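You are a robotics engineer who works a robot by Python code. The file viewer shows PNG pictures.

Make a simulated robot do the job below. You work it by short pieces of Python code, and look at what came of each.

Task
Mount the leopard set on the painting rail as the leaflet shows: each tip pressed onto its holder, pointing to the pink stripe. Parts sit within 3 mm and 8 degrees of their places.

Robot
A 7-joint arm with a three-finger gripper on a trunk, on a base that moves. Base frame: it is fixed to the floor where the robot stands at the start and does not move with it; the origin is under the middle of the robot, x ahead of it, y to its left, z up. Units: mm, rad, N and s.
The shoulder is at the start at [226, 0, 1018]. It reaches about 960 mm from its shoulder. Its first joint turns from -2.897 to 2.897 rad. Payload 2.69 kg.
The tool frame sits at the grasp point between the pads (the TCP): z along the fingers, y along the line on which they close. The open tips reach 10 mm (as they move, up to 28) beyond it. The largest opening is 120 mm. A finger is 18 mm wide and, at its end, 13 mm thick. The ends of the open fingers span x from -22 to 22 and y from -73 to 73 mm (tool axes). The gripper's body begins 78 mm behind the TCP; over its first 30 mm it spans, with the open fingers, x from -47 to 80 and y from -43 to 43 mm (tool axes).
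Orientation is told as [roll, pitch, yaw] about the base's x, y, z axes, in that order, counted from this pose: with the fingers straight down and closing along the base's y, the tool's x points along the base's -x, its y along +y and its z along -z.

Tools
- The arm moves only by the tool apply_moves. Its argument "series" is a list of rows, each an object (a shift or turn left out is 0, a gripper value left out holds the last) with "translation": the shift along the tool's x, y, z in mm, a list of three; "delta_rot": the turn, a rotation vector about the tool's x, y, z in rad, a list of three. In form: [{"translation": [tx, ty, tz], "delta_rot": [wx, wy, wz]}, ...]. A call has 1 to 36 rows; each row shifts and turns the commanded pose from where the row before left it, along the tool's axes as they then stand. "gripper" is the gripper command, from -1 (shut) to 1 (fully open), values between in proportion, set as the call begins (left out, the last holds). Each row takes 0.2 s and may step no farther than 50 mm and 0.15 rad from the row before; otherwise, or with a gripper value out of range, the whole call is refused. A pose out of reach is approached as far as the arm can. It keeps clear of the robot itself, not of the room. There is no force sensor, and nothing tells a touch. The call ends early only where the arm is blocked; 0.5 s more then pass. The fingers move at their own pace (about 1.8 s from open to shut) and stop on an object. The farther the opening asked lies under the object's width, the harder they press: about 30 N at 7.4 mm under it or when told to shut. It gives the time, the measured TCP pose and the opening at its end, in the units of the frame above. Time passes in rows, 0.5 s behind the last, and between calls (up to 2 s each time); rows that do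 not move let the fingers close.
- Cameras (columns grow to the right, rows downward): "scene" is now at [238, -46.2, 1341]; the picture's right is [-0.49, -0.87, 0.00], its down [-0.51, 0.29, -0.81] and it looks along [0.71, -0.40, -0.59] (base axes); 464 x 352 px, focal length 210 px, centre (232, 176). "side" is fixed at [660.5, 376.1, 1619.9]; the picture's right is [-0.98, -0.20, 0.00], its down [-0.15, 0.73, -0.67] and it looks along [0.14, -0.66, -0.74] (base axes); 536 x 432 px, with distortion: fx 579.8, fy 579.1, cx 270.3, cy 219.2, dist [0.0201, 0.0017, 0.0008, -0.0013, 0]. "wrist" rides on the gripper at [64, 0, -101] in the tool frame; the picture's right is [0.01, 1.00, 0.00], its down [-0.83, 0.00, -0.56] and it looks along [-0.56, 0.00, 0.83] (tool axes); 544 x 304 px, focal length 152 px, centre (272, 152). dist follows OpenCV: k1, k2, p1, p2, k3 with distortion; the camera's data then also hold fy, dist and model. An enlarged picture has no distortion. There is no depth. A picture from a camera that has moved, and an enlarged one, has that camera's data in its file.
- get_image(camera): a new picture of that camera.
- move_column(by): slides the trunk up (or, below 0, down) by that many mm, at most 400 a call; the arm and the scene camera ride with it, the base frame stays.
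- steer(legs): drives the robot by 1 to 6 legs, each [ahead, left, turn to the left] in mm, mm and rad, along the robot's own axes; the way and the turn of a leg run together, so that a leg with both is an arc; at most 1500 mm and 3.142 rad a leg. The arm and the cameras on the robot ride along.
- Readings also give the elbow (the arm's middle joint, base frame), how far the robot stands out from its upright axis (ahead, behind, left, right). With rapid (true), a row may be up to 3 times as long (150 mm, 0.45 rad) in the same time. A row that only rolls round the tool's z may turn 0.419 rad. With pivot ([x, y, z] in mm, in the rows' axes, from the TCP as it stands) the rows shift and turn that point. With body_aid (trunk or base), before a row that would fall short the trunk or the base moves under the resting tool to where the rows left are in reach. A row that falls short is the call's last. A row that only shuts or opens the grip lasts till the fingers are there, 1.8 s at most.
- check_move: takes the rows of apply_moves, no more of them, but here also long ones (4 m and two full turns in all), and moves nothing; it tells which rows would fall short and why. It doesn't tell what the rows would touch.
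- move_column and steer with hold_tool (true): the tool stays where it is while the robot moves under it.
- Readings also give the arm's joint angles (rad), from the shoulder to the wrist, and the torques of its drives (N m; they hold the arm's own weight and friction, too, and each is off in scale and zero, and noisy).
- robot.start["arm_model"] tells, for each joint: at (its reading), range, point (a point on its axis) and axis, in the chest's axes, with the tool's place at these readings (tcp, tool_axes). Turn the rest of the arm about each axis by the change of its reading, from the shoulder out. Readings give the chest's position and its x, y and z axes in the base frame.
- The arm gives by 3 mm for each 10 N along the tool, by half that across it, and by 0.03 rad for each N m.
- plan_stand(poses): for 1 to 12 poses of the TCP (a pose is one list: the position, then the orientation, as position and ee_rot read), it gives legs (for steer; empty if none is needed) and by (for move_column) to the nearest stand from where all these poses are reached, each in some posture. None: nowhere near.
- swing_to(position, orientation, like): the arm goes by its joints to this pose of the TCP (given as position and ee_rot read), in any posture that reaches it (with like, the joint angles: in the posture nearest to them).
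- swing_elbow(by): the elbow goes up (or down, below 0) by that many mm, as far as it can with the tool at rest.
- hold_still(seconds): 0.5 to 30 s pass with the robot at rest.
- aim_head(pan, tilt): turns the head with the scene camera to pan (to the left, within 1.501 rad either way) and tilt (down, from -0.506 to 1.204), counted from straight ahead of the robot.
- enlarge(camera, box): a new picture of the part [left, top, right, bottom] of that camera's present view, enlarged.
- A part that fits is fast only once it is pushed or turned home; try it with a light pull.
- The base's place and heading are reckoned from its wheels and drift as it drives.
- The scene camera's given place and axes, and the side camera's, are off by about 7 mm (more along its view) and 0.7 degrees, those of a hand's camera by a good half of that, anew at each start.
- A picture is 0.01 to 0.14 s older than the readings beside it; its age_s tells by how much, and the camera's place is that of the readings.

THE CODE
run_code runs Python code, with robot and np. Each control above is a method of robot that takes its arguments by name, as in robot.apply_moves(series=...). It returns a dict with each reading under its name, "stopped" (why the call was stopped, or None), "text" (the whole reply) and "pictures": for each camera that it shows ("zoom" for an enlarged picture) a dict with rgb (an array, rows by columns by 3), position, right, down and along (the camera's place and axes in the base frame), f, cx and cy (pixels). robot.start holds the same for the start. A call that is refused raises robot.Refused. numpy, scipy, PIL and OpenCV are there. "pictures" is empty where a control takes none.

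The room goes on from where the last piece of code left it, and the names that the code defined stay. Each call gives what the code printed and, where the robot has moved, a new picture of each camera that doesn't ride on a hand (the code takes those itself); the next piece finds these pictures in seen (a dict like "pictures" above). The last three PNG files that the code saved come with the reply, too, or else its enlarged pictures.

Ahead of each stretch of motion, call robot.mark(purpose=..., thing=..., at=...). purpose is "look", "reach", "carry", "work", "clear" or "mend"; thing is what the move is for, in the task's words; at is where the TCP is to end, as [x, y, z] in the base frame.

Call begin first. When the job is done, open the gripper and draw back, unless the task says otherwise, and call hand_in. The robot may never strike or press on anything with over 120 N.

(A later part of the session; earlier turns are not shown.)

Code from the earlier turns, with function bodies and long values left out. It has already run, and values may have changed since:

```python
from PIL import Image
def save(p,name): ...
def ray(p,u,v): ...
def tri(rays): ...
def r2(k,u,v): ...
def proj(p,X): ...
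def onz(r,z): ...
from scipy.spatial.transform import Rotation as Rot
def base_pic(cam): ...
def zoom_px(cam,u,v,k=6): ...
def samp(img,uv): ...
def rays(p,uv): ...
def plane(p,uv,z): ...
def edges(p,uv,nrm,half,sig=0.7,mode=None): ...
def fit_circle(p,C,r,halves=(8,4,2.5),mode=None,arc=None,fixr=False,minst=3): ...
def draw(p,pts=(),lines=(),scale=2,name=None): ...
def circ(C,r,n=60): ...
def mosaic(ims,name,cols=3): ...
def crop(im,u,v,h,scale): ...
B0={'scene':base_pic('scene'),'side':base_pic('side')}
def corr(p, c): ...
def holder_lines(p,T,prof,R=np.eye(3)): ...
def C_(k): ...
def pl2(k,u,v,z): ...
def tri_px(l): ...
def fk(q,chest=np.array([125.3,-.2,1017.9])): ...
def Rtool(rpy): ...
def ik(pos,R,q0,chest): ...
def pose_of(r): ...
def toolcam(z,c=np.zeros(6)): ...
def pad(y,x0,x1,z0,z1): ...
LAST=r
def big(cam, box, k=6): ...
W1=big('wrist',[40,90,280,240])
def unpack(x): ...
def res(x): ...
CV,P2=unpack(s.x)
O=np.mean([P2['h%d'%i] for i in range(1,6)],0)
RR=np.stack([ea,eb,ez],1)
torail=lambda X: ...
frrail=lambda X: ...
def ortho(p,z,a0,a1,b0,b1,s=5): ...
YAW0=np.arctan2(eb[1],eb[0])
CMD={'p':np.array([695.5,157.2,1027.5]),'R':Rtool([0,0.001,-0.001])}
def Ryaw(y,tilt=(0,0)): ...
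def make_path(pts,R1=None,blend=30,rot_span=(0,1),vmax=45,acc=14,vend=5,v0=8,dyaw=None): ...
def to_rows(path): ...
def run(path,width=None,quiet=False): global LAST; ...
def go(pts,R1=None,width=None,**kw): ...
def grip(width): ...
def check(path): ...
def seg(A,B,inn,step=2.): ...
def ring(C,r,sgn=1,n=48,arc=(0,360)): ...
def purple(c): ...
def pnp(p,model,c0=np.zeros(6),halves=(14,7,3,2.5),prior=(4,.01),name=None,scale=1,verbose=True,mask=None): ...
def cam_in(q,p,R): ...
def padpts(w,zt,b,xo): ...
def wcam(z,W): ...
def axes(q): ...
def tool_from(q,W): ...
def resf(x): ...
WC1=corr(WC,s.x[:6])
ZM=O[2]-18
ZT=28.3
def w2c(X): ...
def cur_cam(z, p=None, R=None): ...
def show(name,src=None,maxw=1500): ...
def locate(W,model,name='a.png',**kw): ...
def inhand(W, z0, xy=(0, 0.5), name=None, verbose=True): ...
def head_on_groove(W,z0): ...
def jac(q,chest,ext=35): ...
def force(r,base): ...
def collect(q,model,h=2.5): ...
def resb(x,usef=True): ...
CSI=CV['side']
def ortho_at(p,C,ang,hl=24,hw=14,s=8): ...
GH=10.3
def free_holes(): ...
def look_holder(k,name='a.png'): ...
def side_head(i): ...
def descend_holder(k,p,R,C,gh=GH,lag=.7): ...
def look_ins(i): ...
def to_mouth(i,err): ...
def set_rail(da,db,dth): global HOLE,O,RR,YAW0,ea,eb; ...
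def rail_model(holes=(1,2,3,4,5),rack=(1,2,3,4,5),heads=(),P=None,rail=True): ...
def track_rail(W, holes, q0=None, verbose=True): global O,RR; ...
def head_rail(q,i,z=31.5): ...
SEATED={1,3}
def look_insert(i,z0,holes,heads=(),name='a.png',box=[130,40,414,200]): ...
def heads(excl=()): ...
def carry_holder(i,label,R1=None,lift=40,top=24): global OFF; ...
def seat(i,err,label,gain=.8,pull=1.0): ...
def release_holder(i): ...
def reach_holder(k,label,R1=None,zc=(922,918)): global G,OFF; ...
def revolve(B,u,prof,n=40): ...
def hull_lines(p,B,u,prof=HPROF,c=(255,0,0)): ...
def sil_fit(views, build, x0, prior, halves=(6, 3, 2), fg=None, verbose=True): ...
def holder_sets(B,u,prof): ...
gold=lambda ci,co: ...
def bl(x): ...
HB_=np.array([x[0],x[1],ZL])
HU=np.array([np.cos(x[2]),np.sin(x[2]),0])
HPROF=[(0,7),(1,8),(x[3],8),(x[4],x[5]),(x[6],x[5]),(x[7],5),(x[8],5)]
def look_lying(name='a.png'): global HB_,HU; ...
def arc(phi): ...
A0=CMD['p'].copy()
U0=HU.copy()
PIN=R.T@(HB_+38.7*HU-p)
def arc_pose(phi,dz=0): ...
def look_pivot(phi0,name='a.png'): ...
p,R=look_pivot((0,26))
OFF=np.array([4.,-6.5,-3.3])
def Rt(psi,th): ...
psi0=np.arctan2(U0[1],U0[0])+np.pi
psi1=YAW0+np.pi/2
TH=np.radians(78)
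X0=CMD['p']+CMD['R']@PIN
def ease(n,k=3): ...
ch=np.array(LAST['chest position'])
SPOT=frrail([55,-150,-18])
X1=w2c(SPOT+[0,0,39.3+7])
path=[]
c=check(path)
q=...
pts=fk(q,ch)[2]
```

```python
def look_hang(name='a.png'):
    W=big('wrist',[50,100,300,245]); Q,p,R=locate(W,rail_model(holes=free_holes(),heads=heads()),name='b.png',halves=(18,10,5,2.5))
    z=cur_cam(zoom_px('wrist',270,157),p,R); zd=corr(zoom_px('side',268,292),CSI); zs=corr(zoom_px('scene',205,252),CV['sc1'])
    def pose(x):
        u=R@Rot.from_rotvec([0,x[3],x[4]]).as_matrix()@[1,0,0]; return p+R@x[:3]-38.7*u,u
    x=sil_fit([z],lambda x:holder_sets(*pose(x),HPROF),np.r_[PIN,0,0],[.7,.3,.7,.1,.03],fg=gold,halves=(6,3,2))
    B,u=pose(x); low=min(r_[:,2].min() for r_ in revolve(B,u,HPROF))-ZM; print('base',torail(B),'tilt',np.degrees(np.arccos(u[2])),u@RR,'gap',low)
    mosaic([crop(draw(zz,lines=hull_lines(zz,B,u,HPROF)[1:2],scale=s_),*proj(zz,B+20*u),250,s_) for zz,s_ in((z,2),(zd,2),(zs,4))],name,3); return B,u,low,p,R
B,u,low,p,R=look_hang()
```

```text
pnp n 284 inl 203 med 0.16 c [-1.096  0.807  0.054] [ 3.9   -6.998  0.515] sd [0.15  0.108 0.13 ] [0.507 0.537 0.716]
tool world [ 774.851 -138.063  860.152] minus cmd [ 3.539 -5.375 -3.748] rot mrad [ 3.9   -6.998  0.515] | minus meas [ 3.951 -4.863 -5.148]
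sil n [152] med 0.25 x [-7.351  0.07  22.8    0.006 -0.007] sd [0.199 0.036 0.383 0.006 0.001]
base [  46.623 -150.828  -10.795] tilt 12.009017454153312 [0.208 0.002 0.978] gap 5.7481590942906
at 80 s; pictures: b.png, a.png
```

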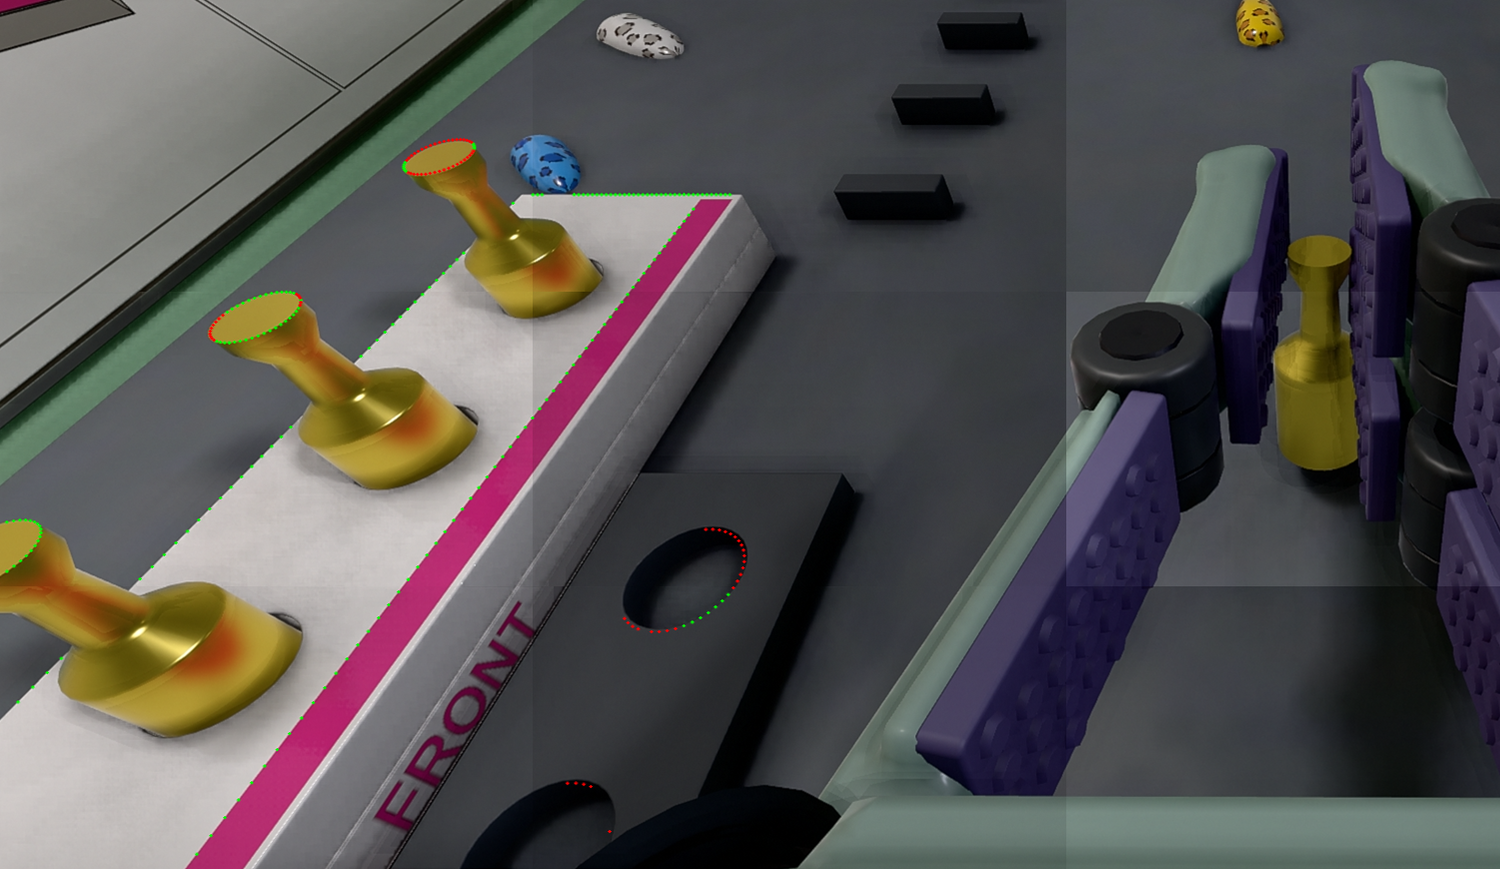

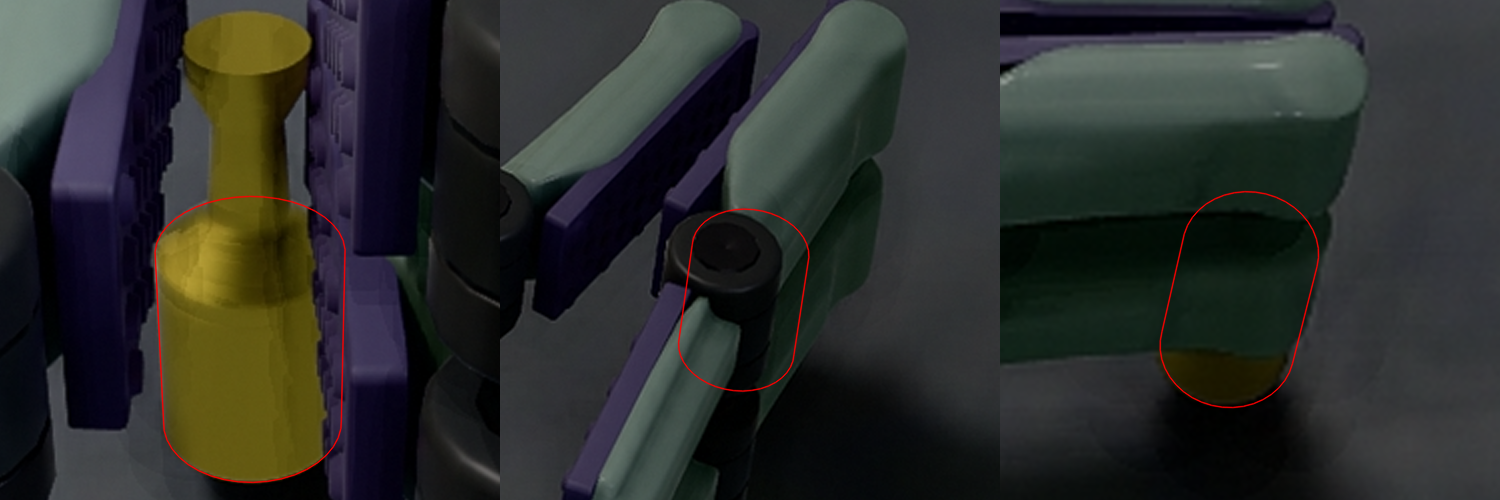

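```python
go([CMD['p']+[0,0,-5.6]],vmax=3,acc=1,v0=1.5,vend=1)
B,u,low,p,R=look_hang()
```

```text
4 rows; stopped: None cmd [ 771.312 -132.688  858.3  ] meas-cmd [ 0.688 -0.312  0.9  ] rot(mrad) [ 0.142 -3.6    1.609] w 10.0
  q [-1.251, 1.098, 1.576, 1.997, 0.728, 1.257, 1.302] tau [0.17, 14.34, -7.77, 4.76, -1.27, -0.33, 0.03] chest [322.3, -0.5, 1021.0]
pnp n 259 inl 190 med 0.09 c [-0.77   1.004 -0.71 ] [ 4.718 -8.605  0.432] sd [0.14  0.131 0.132] [0.534 0.551 0.727]
tool world [ 775.307 -137.795  853.68 ] minus cmd [ 3.996 -5.107 -4.62 ] rot mrad [ 4.718 -8.605  0.432] | minus meas [ 3.307 -4.795 -5.52 ]
sil n [145] med 0.21 x [-6.996 -0.01  22.125  0.018 -0.01 ] sd [0.189 0.038 0.365 0.006 0.002]
base [  46.026 -150.469  -16.887] tilt 11.396601872865261 [0.198 0.004 0.98 ] gap -0.27014199000473127
at 81 s; pictures: scene, side, b.png, a.png
```

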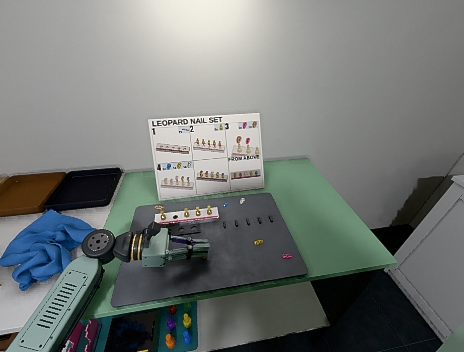

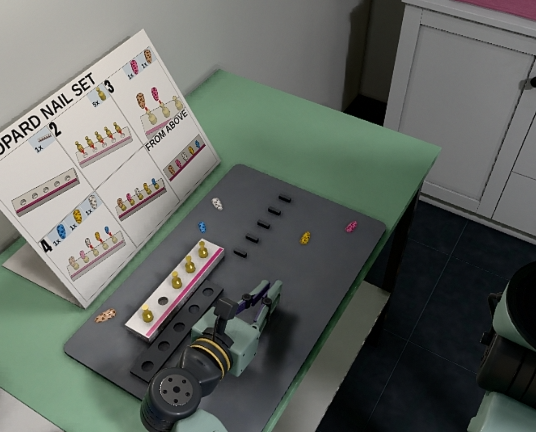

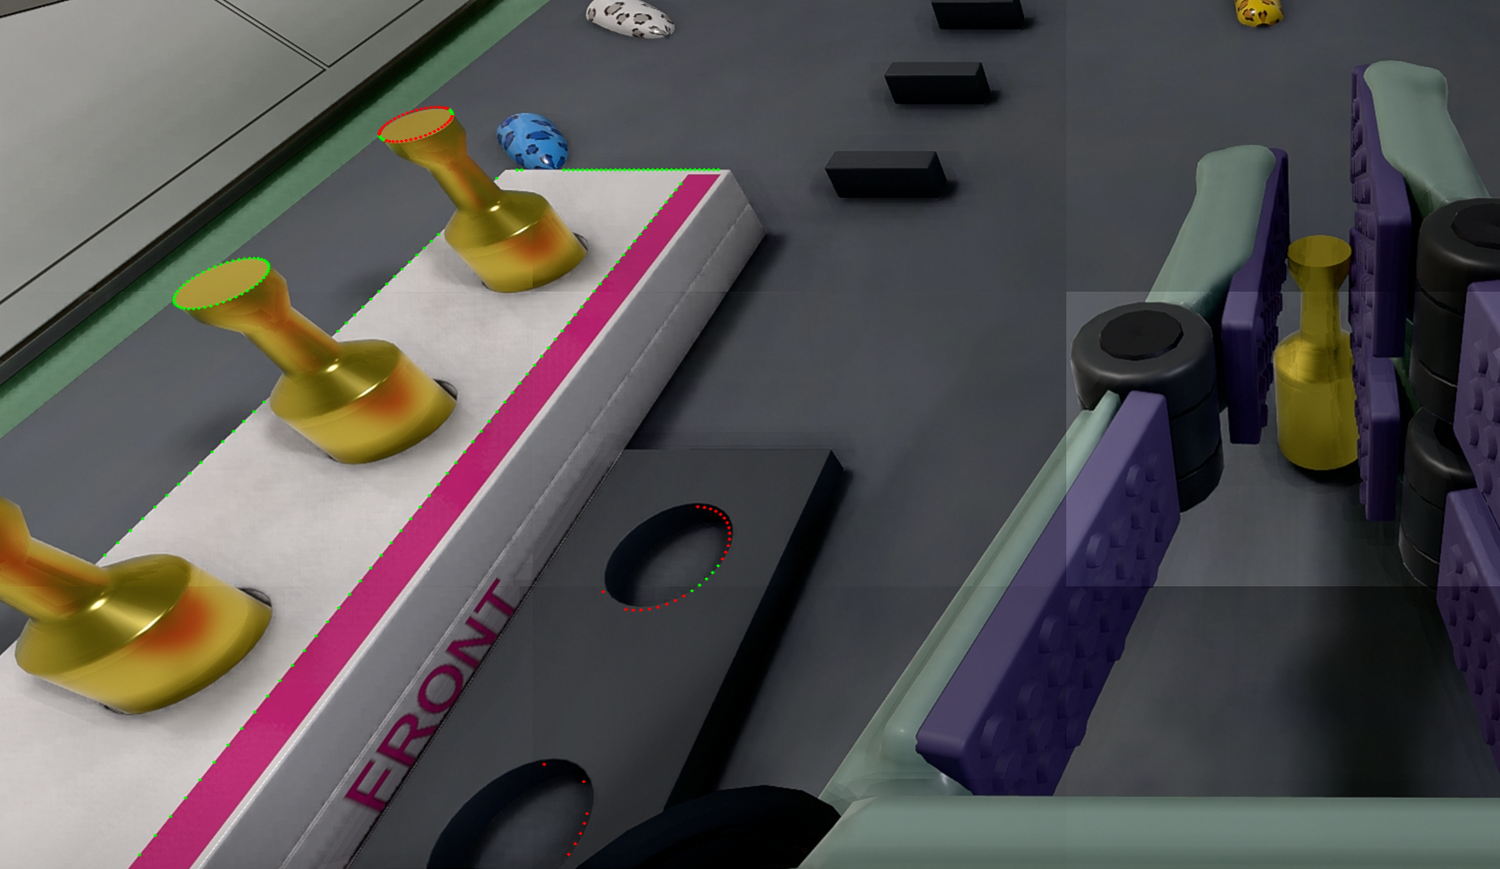

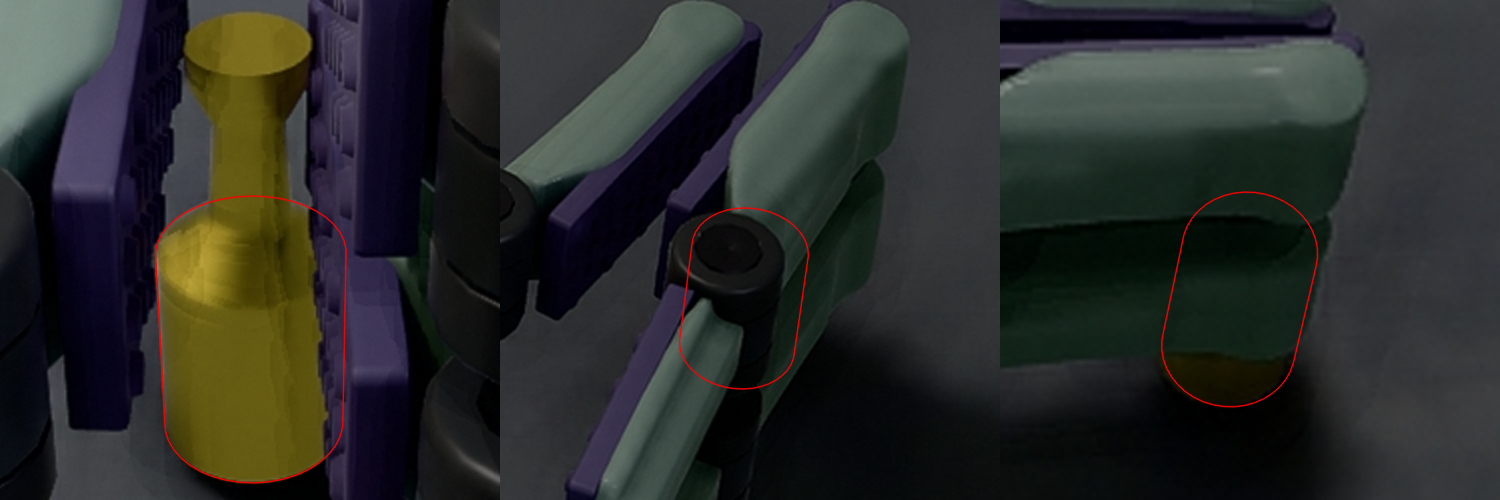

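```python
r=run([(CMD['p'],CMD['R'])]*3,width=32)
W=big('wrist',[50,100,300,245]); Q,p,R=locate(W,rail_model(holes=free_holes(),heads=heads()),name=None,halves=(18,10,5,2.5))
z=cur_cam(zoom_px('wrist',270,157),p,R)
x=sil_fit([z],lambda x:holder_sets([x[0],x[1],ZM+x[2]],[0,0,1],HPROF),[B[0],B[1],0],[2,2,.7],fg=gold,halves=(8,4,2))
P2['HF']=np.array([x[0],x[1],ZM+39.9]); print(torail(P2['HF']))
draw(z,lines=hull_lines(z,[x[0],x[1],ZM+x[2]],[0,0,1],HPROF),name='a.png')
```

```text
3 rows; stopped: None cmd [ 771.312 -132.688  858.3  ] meas-cmd [ 0.088 -2.212  0.5  ] rot(mrad) [ 0.138 -3.6   -0.391] w 31.4
  q [-1.251, 1.096, 1.576, 2.0, 0.73, 1.253, 1.3] tau [-0.33, 14.71, -7.95, 5.24, -1.47, -0.52, -0.02] chest [322.3, -0.4, 1021.0]
pnp n 255 inl 189 med 0.11 c [-1.256  0.177 -0.674] [ 4.612 -8.591  0.188] sd [0.139 0.128 0.129] [0.518 0.543 0.72 ]
tool world [ 774.8   -138.625  853.725] minus cmd [ 3.489 -5.937 -4.575] rot mrad [ 4.612 -8.591  0.188] | minus meas [ 3.4   -3.725 -5.075]
sil n [233] med 0.29 x [ 770.874 -149.878   -0.862] sd [0.028 0.082 0.111]
[  46.439 -150.573   21.9  ]
at 83 s; pictures: scene, side, a.png
```

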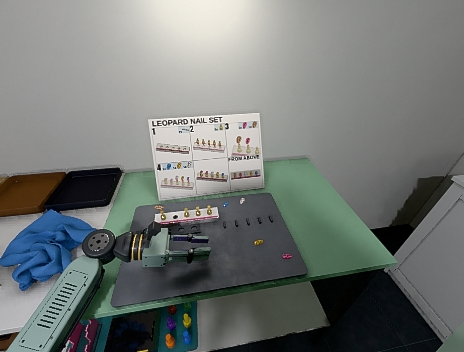

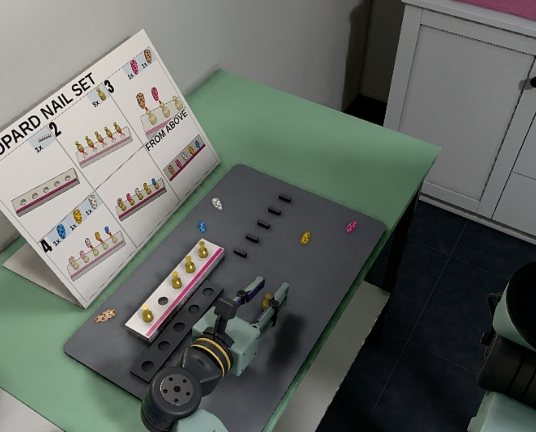

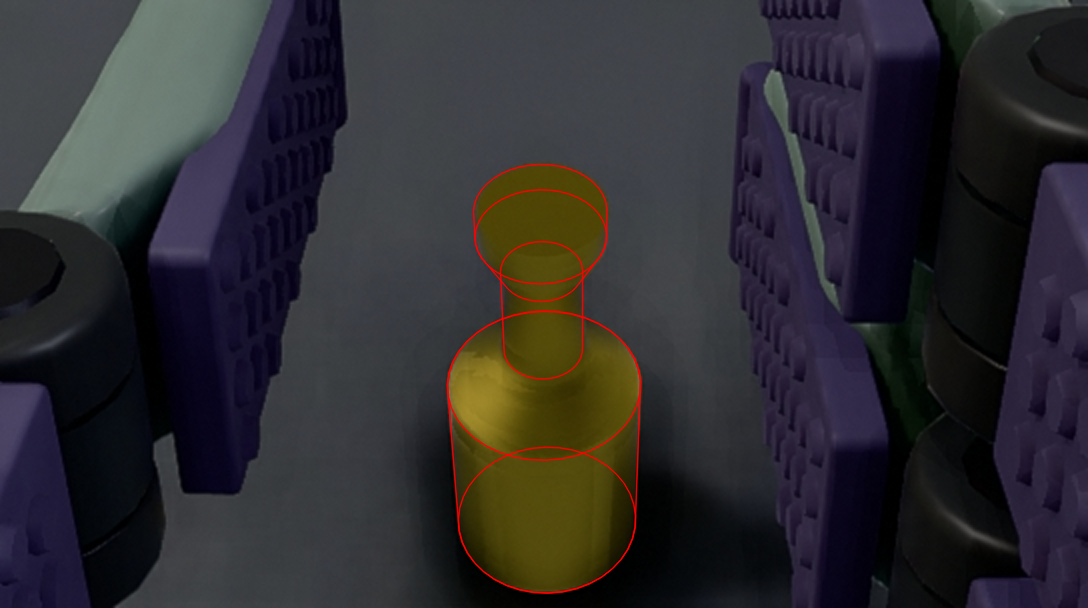

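```python
STAND={'HF'}; OFF=np.array([4.,-6.3,-3.6]); R1=Ryaw(psi1)
G=np.r_[P2['HF'][:2],ZM+GH+ZT]-R1@[0,.5,0]
X0=CMD['p']+CMD['R']@PIN; X1=w2c(G)+[0,0,13]+R1@PIN; path=[]
for f in ease(13):
    Rk=Rt(psi1,TH*(1-f)); X=X0+(X1-X0)*f+[0,0,6*np.sin(f*np.pi)]; path.append((X-Rk@PIN,Rk))
c=check(path); print(c,max(np.linalg.norm(r_['delta_rot']) for r_ in to_rows(path)))
robot.mark(purpose='reach',thing='last holder',at=[float(v) for v in w2c(G)])
r=run(path); print(r['elbow'])
def look_holder(k,name='a.png'):
    W=big('wrist',[100,90,444,245])
    Q,p,R=locate(W,rail_model(holes=free_holes(),heads=heads(excl=('HF',))),name=name)
    Wb=zoom_px('wrist',270,134); z0=(R.T@(P2[k]-p)); C,Cs=inhand(Wb,z0[2],z0[:2])
    print('holder top in tool',z0,'tips above mat',p[2]-ZT-ZM); return Q,p,R,C
Q,p,R,C=look_holder('HF')
```

```text
every row is in reach 0.13346635456427236
13 rows; stopped: None cmd [ 767.345 -143.745  858.239] meas-cmd [ 1.055 -1.955  0.661] rot(mrad) [1.327 3.773 2.961] w 31.4
  q [-0.756, 1.897, 1.503, 2.22, 1.267, 1.429, 0.452] tau [0.24, 15.8, -7.48, -1.95, -0.14, 0.03, -0.07] chest [321.3, -0.2, 1017.6]
[697.3, 203.1, 1132.5]
pnp n 413 inl 391 med 0.23 c [-0.44  -0.178  0.538] [ 2.082  1.964 -2.167] sd [0.104 0.116 0.123] [0.417 0.513 0.42 ]
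tool world [ 770.837 -150.063  855.257] minus cmd [ 3.492 -6.318 -2.982] rot mrad [ 2.082  1.964 -2.167] | minus meas [ 2.437 -4.363 -3.643]
head at z0: [-1.118  0.277 12.318] r 4.966 e 0.033 | by size [-1.569  0.264 13.097]
holder top in tool [-0.17  -0.004 12.318] tips above mat 23.91766756429888
at 86 s; pictures: scene, side, a.png
```

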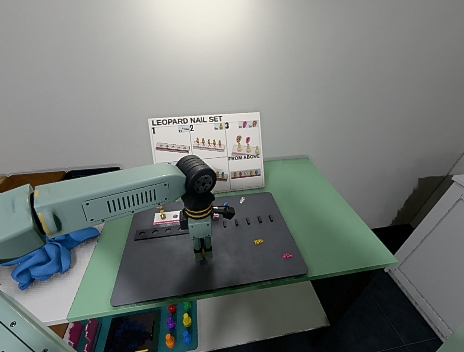

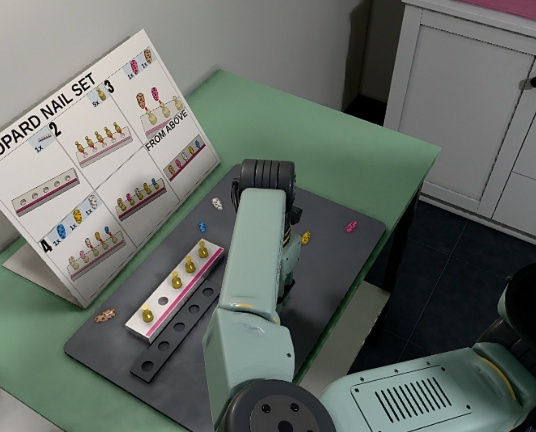

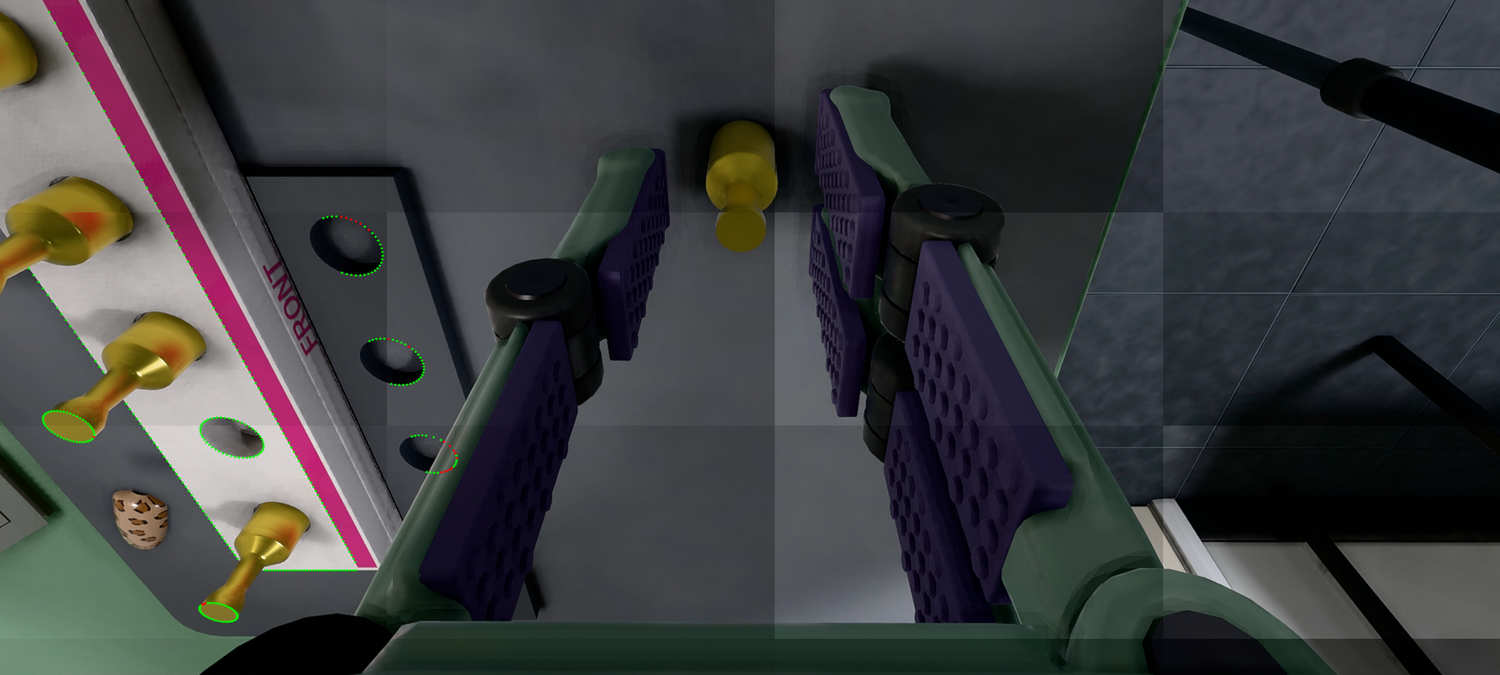

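```python
Q,p,R,C=descend_holder('HF',p,R,C,gh=10.2,lag=.6)
if abs(C[0])<1 and abs(C[1]-.5)<1.2 and 9.2<p[2]-ZT-ZM<11.2:
    OFFH=np.array([3.6,-6.4,-2.9])
    def look_ins(i): return look_insert(i,-2,tuple(j for j in free_holes() if j!=i),box=[150,30,414,240])
    err,p,R,C=carry_holder(2,'holder to the second hole of the rail',lift=44,top=28)
```

```text
4 rows; stopped: None cmd [ 767.93  -142.766  845.121] meas-cmd [ 0.27  -3.434  0.479] rot(mrad) [1.327 3.773 2.961] w 31.4
  q [-0.752, 1.883, 1.536, 2.227, 1.297, 1.41, 0.449] tau [-0.09, 15.64, -7.72, -1.53, 0.03, -0.03, -0.06] chest [321.3, -0.3, 1017.6]
pnp n 372 inl 344 med 0.24 c [-0.442 -0.287  0.155] [ 1.808  2.368 -2.438] sd [0.108 0.121 0.149] [0.454 0.598 0.465]
tool world [ 771.394 -149.227  841.73 ] minus cmd [ 3.465 -6.461 -3.392] rot mrad [ 1.808  2.368 -2.438] | minus meas [ 3.194 -3.027 -3.87 ]
head at z0: [-0.177  0.561 -1.209] r 4.97 e 0.018 | by size [-0.576  0.551 -0.593]
holder top in tool [ 0.787  0.275 -1.209] tips above mat 10.390762130959729
2 rows; stopped: None cmd [ 767.93  -142.766  845.121] meas-cmd [ 0.67  -3.834  0.479] rot(mrad) [1.327 3.773 2.961] w 14.6
  q [-0.75, 1.883, 1.536, 2.225, 1.297, 1.41, 0.449] tau [-0.16, 15.42, -7.76, -1.82, -0.04, 0.06, 0.0] chest [321.3, -0.2, 1017.6]
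in hand [ 0.     0.555 -1.778] [-0.768  0.535 -0.595]
11 rows; stopped: None cmd [ 937.836 -114.419  865.761] meas-cmd [ 1.464 -4.181 -0.261] rot(mrad) [1.327 3.773 2.961] w 14.6
  q [-0.625, 1.829, 1.593, 1.663, 1.312, 1.529, 0.874] tau [-0.17, 21.15, -8.99, -1.55, -0.06, 0.09, 0.01] chest [321.3, -0.2, 1017.6]
rail moved by [ 0.117 -0.008] 0.29 mrad; total [0.142 0.577 0.   ] rack pts 123
tool-cmd [ 4.069 -9.54  -3.234] rot [ 2.319  2.935 -0.603]
head in tool [ 0.     0.57  -1.808] hole - bottom (base axes) [-0.401  2.943 -3.299] tool axes [-2.636  1.348  3.307]
at 90 s; pictures: scene, side, a.png
```

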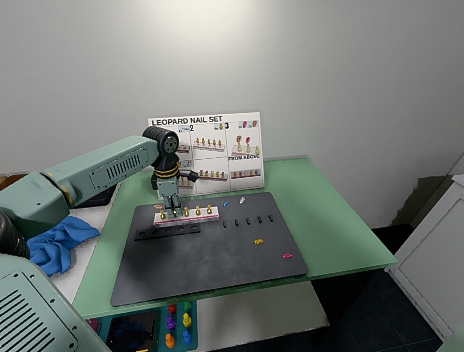

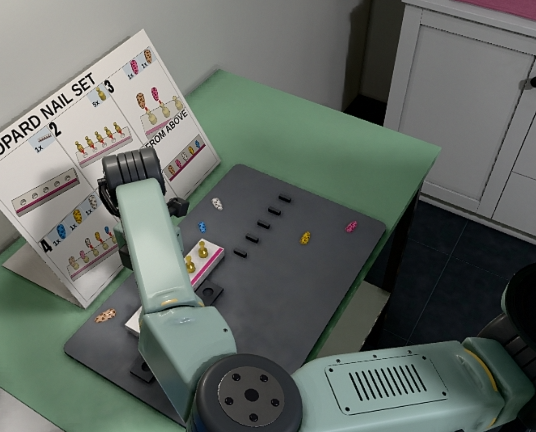

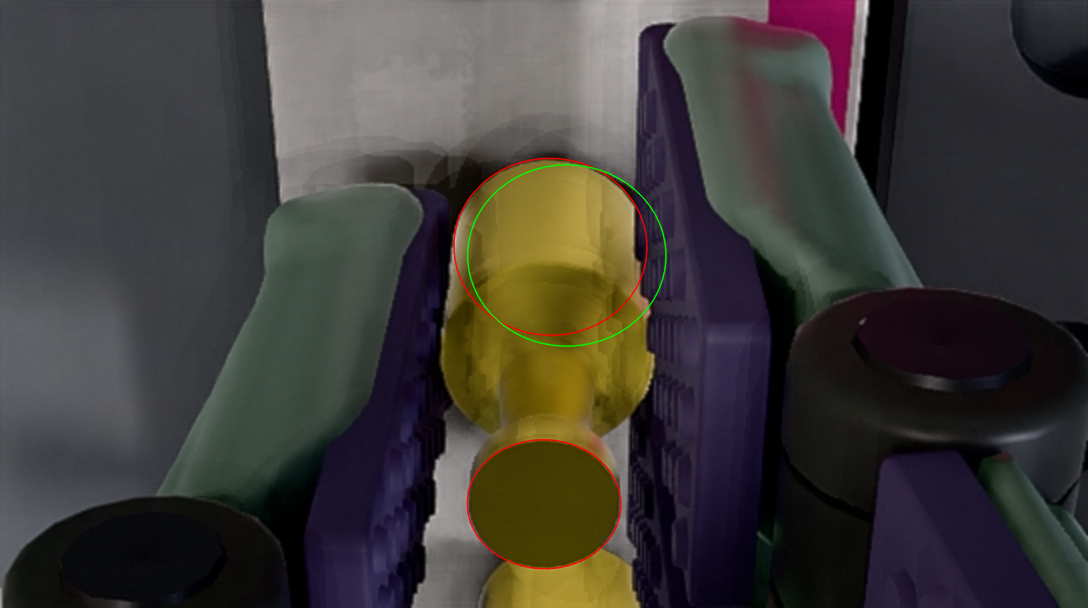

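```python
go([CMD['p']+[.8*err[0],.8*err[1],-1.5]],vmax=3,acc=1,v0=2,vend=1.2); err,p,R,C=look_ins(2)
```

```text
2 rows; stopped: None cmd [ 937.516 -112.065  864.261] meas-cmd [ 0.684 -4.035 -1.461] rot(mrad) [1.327 3.773 2.961] w 14.6
  q [-0.634, 1.826, 1.595, 1.67, 1.316, 1.525, 0.876] tau [-0.25, 20.81, -8.92, -1.27, -0.03, 0.0, 0.05] chest [321.3, -0.2, 1017.6]
rail moved by [0.013 0.007] 0.17 mrad; total [0.156 0.584 0.   ] rack pts 121
tool-cmd [ 3.82  -8.78  -4.035] rot [ 2.219  3.494 -0.213]
head in tool [ 0.     0.572 -1.813] hole - bottom (base axes) [ 0.189 -0.182 -1.002] tool axes [ 0.109 -0.243  1.001]
at 91 s; pictures: scene, side, a.png
```

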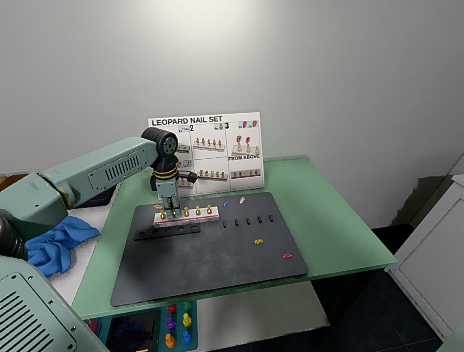

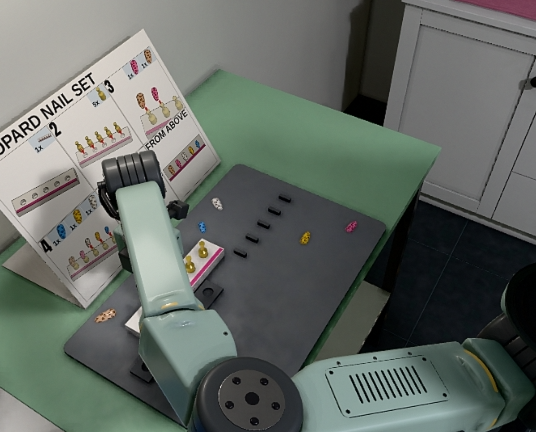

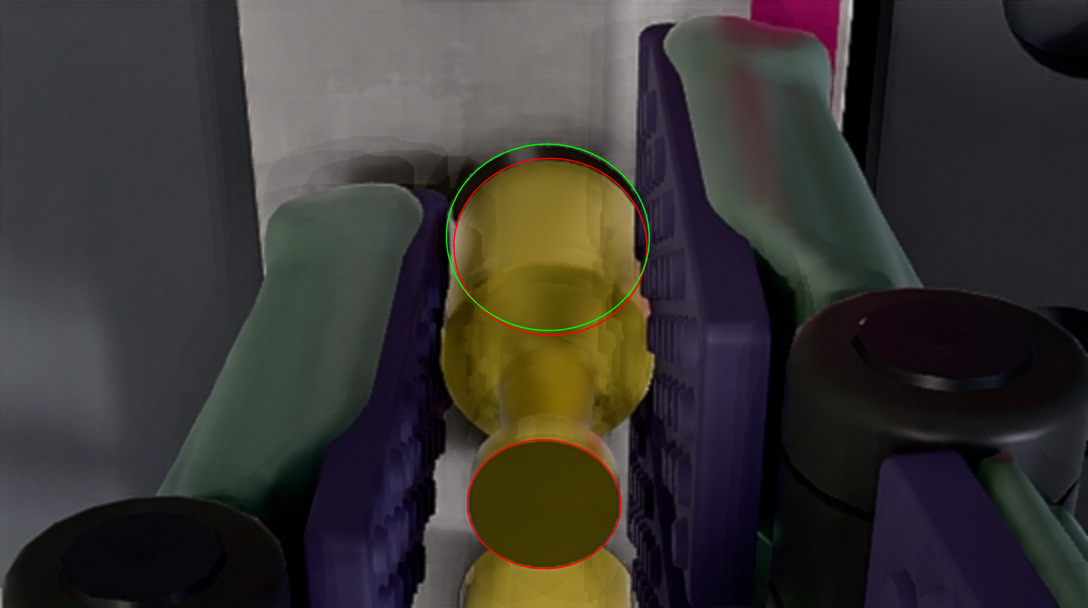

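```python
c0=CMD['p']+[err[0],err[1]-.2,0]
run([(c0+[0,0,-d],CMD['R']) for d in(.6,2.2,4)])
err,p,R,C=look_ins(2)
if err[2]>2 and C[2]>-3.2:
    robot.mark(purpose='work',thing='press the holder home in the rail',at=[float(v) for v in CMD['p']-[0,0,8.5-err[2]]])
    c0=CMD['p']+[.4*err[0],.4*err[1],0]; n=8.5-err[2]; zn=c0[2]-n
    r=run([(c0+[0,0,-d],CMD['R']) for d in(.4*n,.85*n,n+2,n+3.8,n+4.6,n+4.6,n+2.5,n+1.2)])
    err,p,R,C=look_ins(2)
    if err[2]>8.1:
        robot.mark(purpose='clear',thing='holder in the rail',at=[float(v) for v in CMD['p']+[0,0,45]])
        r=run([(CMD['p'],CMD['R'])],width=27); SEATED.add(2); STAND=set()
        W=big('wrist',[150,30,414,240]); q=track_rail(W,()); p,R=tool_from(q,WC1); print('free',head_rail(q,2,31.2),p-CMD['p'])
        draw(q,scale=1,name='b.png'); show('b.png'); QH2=q
```

```text
3 rows; stopped: None cmd [ 937.705 -112.447  860.261] meas-cmd [ 0.195 -2.853  0.839] rot(mrad) [-0.886  3.495 -0.042] w 14.6
  q [-0.634, 1.822, 1.599, 1.67, 1.319, 1.522, 0.878] tau [-0.78, 20.98, -8.91, -1.89, 0.06, 0.2, 0.06] chest [321.3, -0.3, 1017.6]
rail moved by [0.024 0.014] -0.19 mrad; total [0.179 0.598 0.   ] rack pts 122
tool-cmd [ 3.981 -7.864 -2.965] rot [ 1.961  4.332 -0.926]
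head in tool [ 0.     0.57  -1.815] hole - bottom (base axes) [-0.119 -0.735  1.925] tool axes [ 0.732 -0.124 -1.926]
at 92 s; pictures: scene, side, a.png
```

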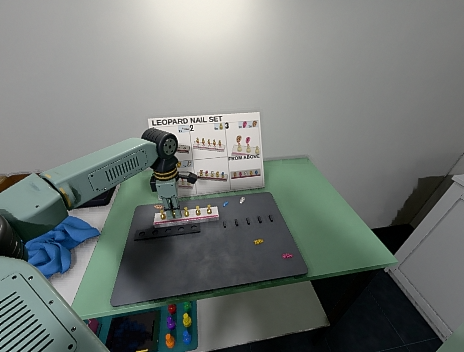

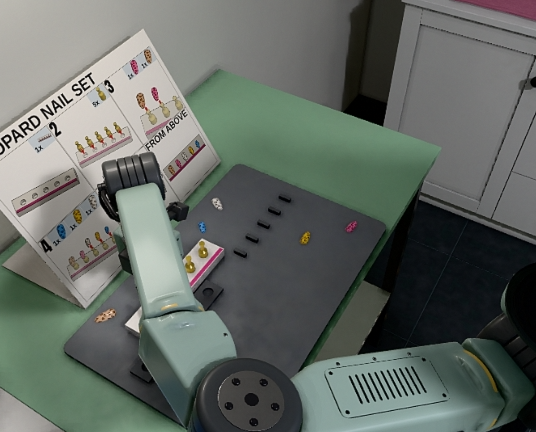

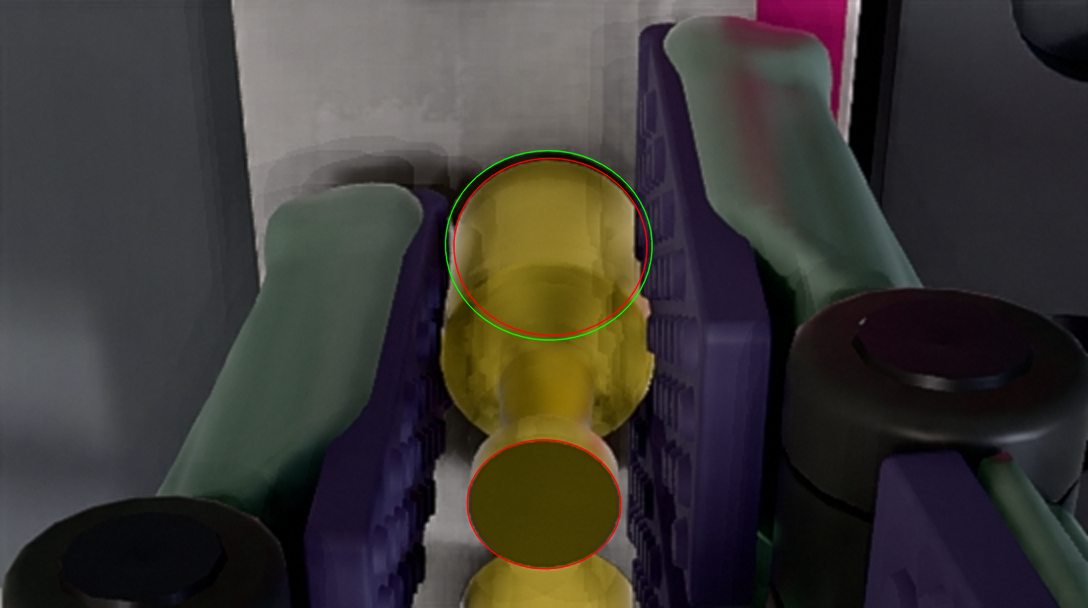

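```python
robot.mark(purpose='work',thing='press the holder home in the rail',at=[float(v) for v in CMD['p']-[0,0,8.5-err[2]]])
c0=CMD['p']+[.9*err[0],.9*err[1],0]; n=8.5-err[2]; zn=c0[2]-n
r=run([(c0+[0,0,-d],CMD['R']) for d in(.2*n,.55*n,.9*n,n+2,n+3.6,n+4.2,n+4.2,n+2.2,n+.7)])
err,p,R,C=look_ins(2)
if err[2]>8.1:
    robot.mark(purpose='clear',thing='holder in the rail',at=[float(v) for v in CMD['p']+[0,0,45]])
    r=run([(CMD['p'],CMD['R'])],width=27); SEATED.add(2); STAND=set()
    W=big('wrist',[150,30,414,240]); q=track_rail(W,()); p,R=tool_from(q,WC1); print('free',head_rail(q,2,31.2),p-CMD['p'])
    draw(q,scale=1,name='b.png'); show('b.png'); QH2=q
```

```text
9 rows; stopped: None cmd [ 937.597 -113.108  852.986] meas-cmd [ 2.003 -2.892  2.914] rot(mrad) [1.939 2.498 2.962] w 14.6
  q [-0.632, 1.813, 1.607, 1.674, 1.332, 1.511, 0.873] tau [-0.35, 19.93, -7.56, -0.41, -0.27, 0.33, -0.05] chest [321.1, -0.2, 1017.6]
rail moved by [-0.035 -0.008] 0.01 mrad; total [0.145 0.59  0.   ] rack pts 128
tool-cmd [ 4.436 -8.338 -2.418] rot [ 2.024  0.832 -0.459]
head in tool [ 0.     0.579 -1.923] hole - bottom (base axes) [-0.589  0.431  8.548] tool axes [-0.224  0.711 -8.547]
1 rows; stopped: None cmd [ 937.597 -113.108  852.986] meas-cmd [ 1.803 -2.592  3.014] rot(mrad) [-1.326 -3.774  3.961] w 26.9
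  q [-0.635, 1.815, 1.607, 1.681, 1.335, 1.506, 0.871] tau [-0.08, 19.19, -7.0, -0.67, -0.4, 0.6, 0.02] chest [321.1, -0.2, 1017.7]
rail moved by [-0.006 -0.007] 0.49 mrad; total [0.139 0.583 0.   ] rack pts 103
free (array([ 0.29 ,  0.361, 31.2  ]), np.float64(4.937), 0.015) [ 4.123 -8.046 -2.274]
at 95 s; pictures: scene, side, a.png, b.png
```

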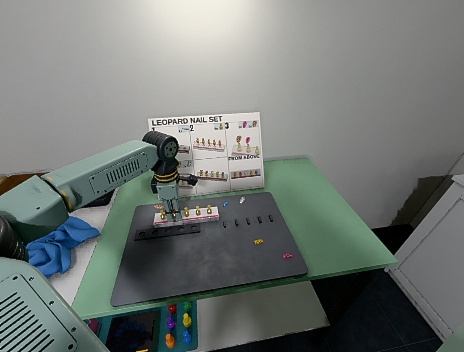

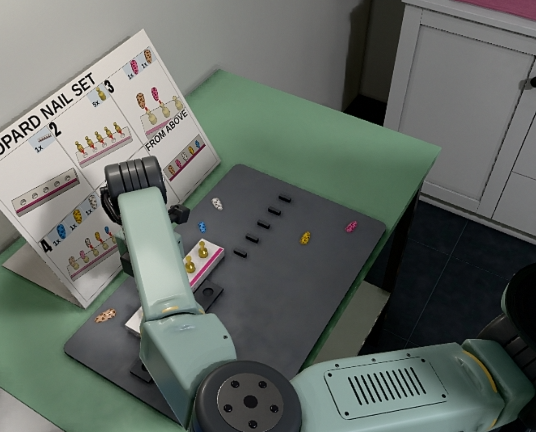

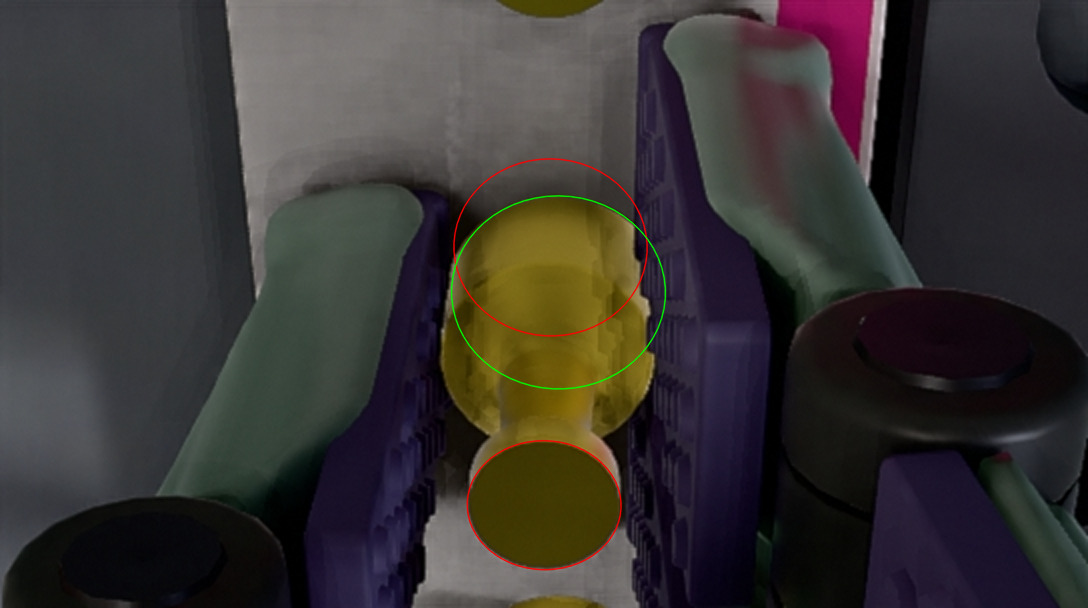

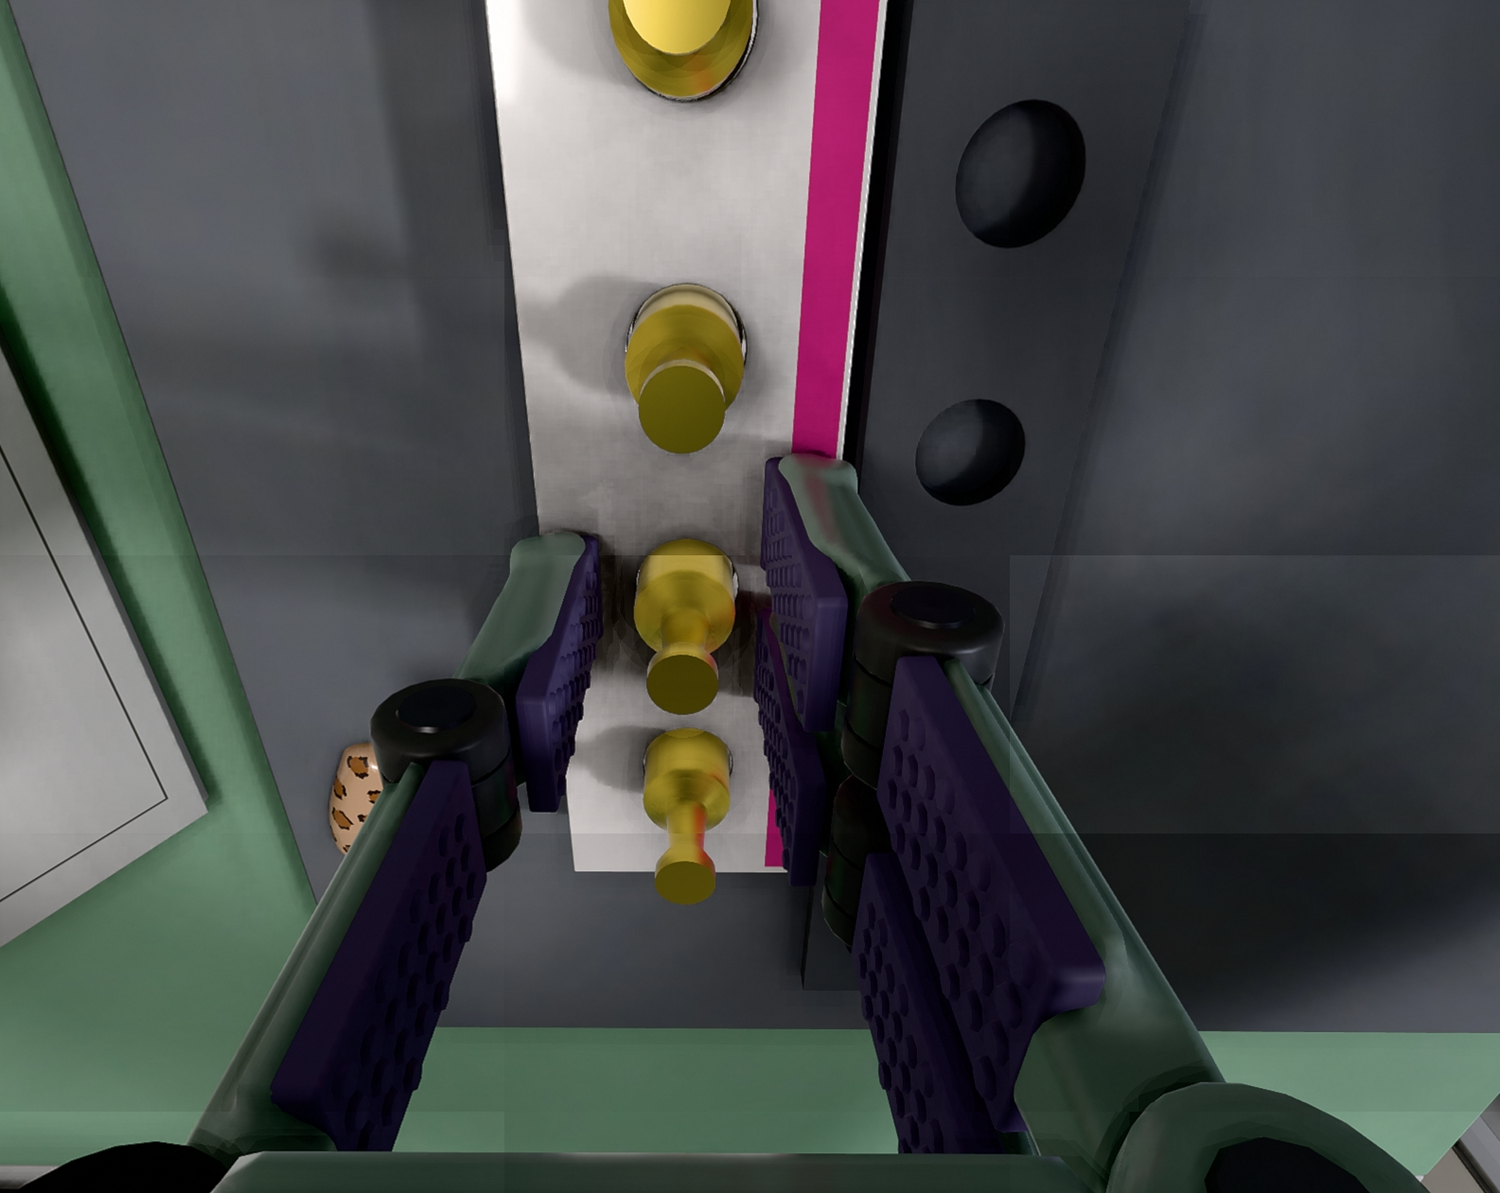

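```python
ZTC=p[2]-O[2]; print('fingertip reach',ZTC)
zl_=zoom_px('side',185,155); zs_=zoom_px('scene',245,173)
draw(zl_,name='a.png'); draw(zs_,scale=3,name='b.png')
Image.fromarray(draw(W1,scale=4)[2520:3100,0:1300]).save('c.png')
```

```text
fingertip reach 29.67236241395858
at 95 s; pictures: a.png, b.png, c.png
```

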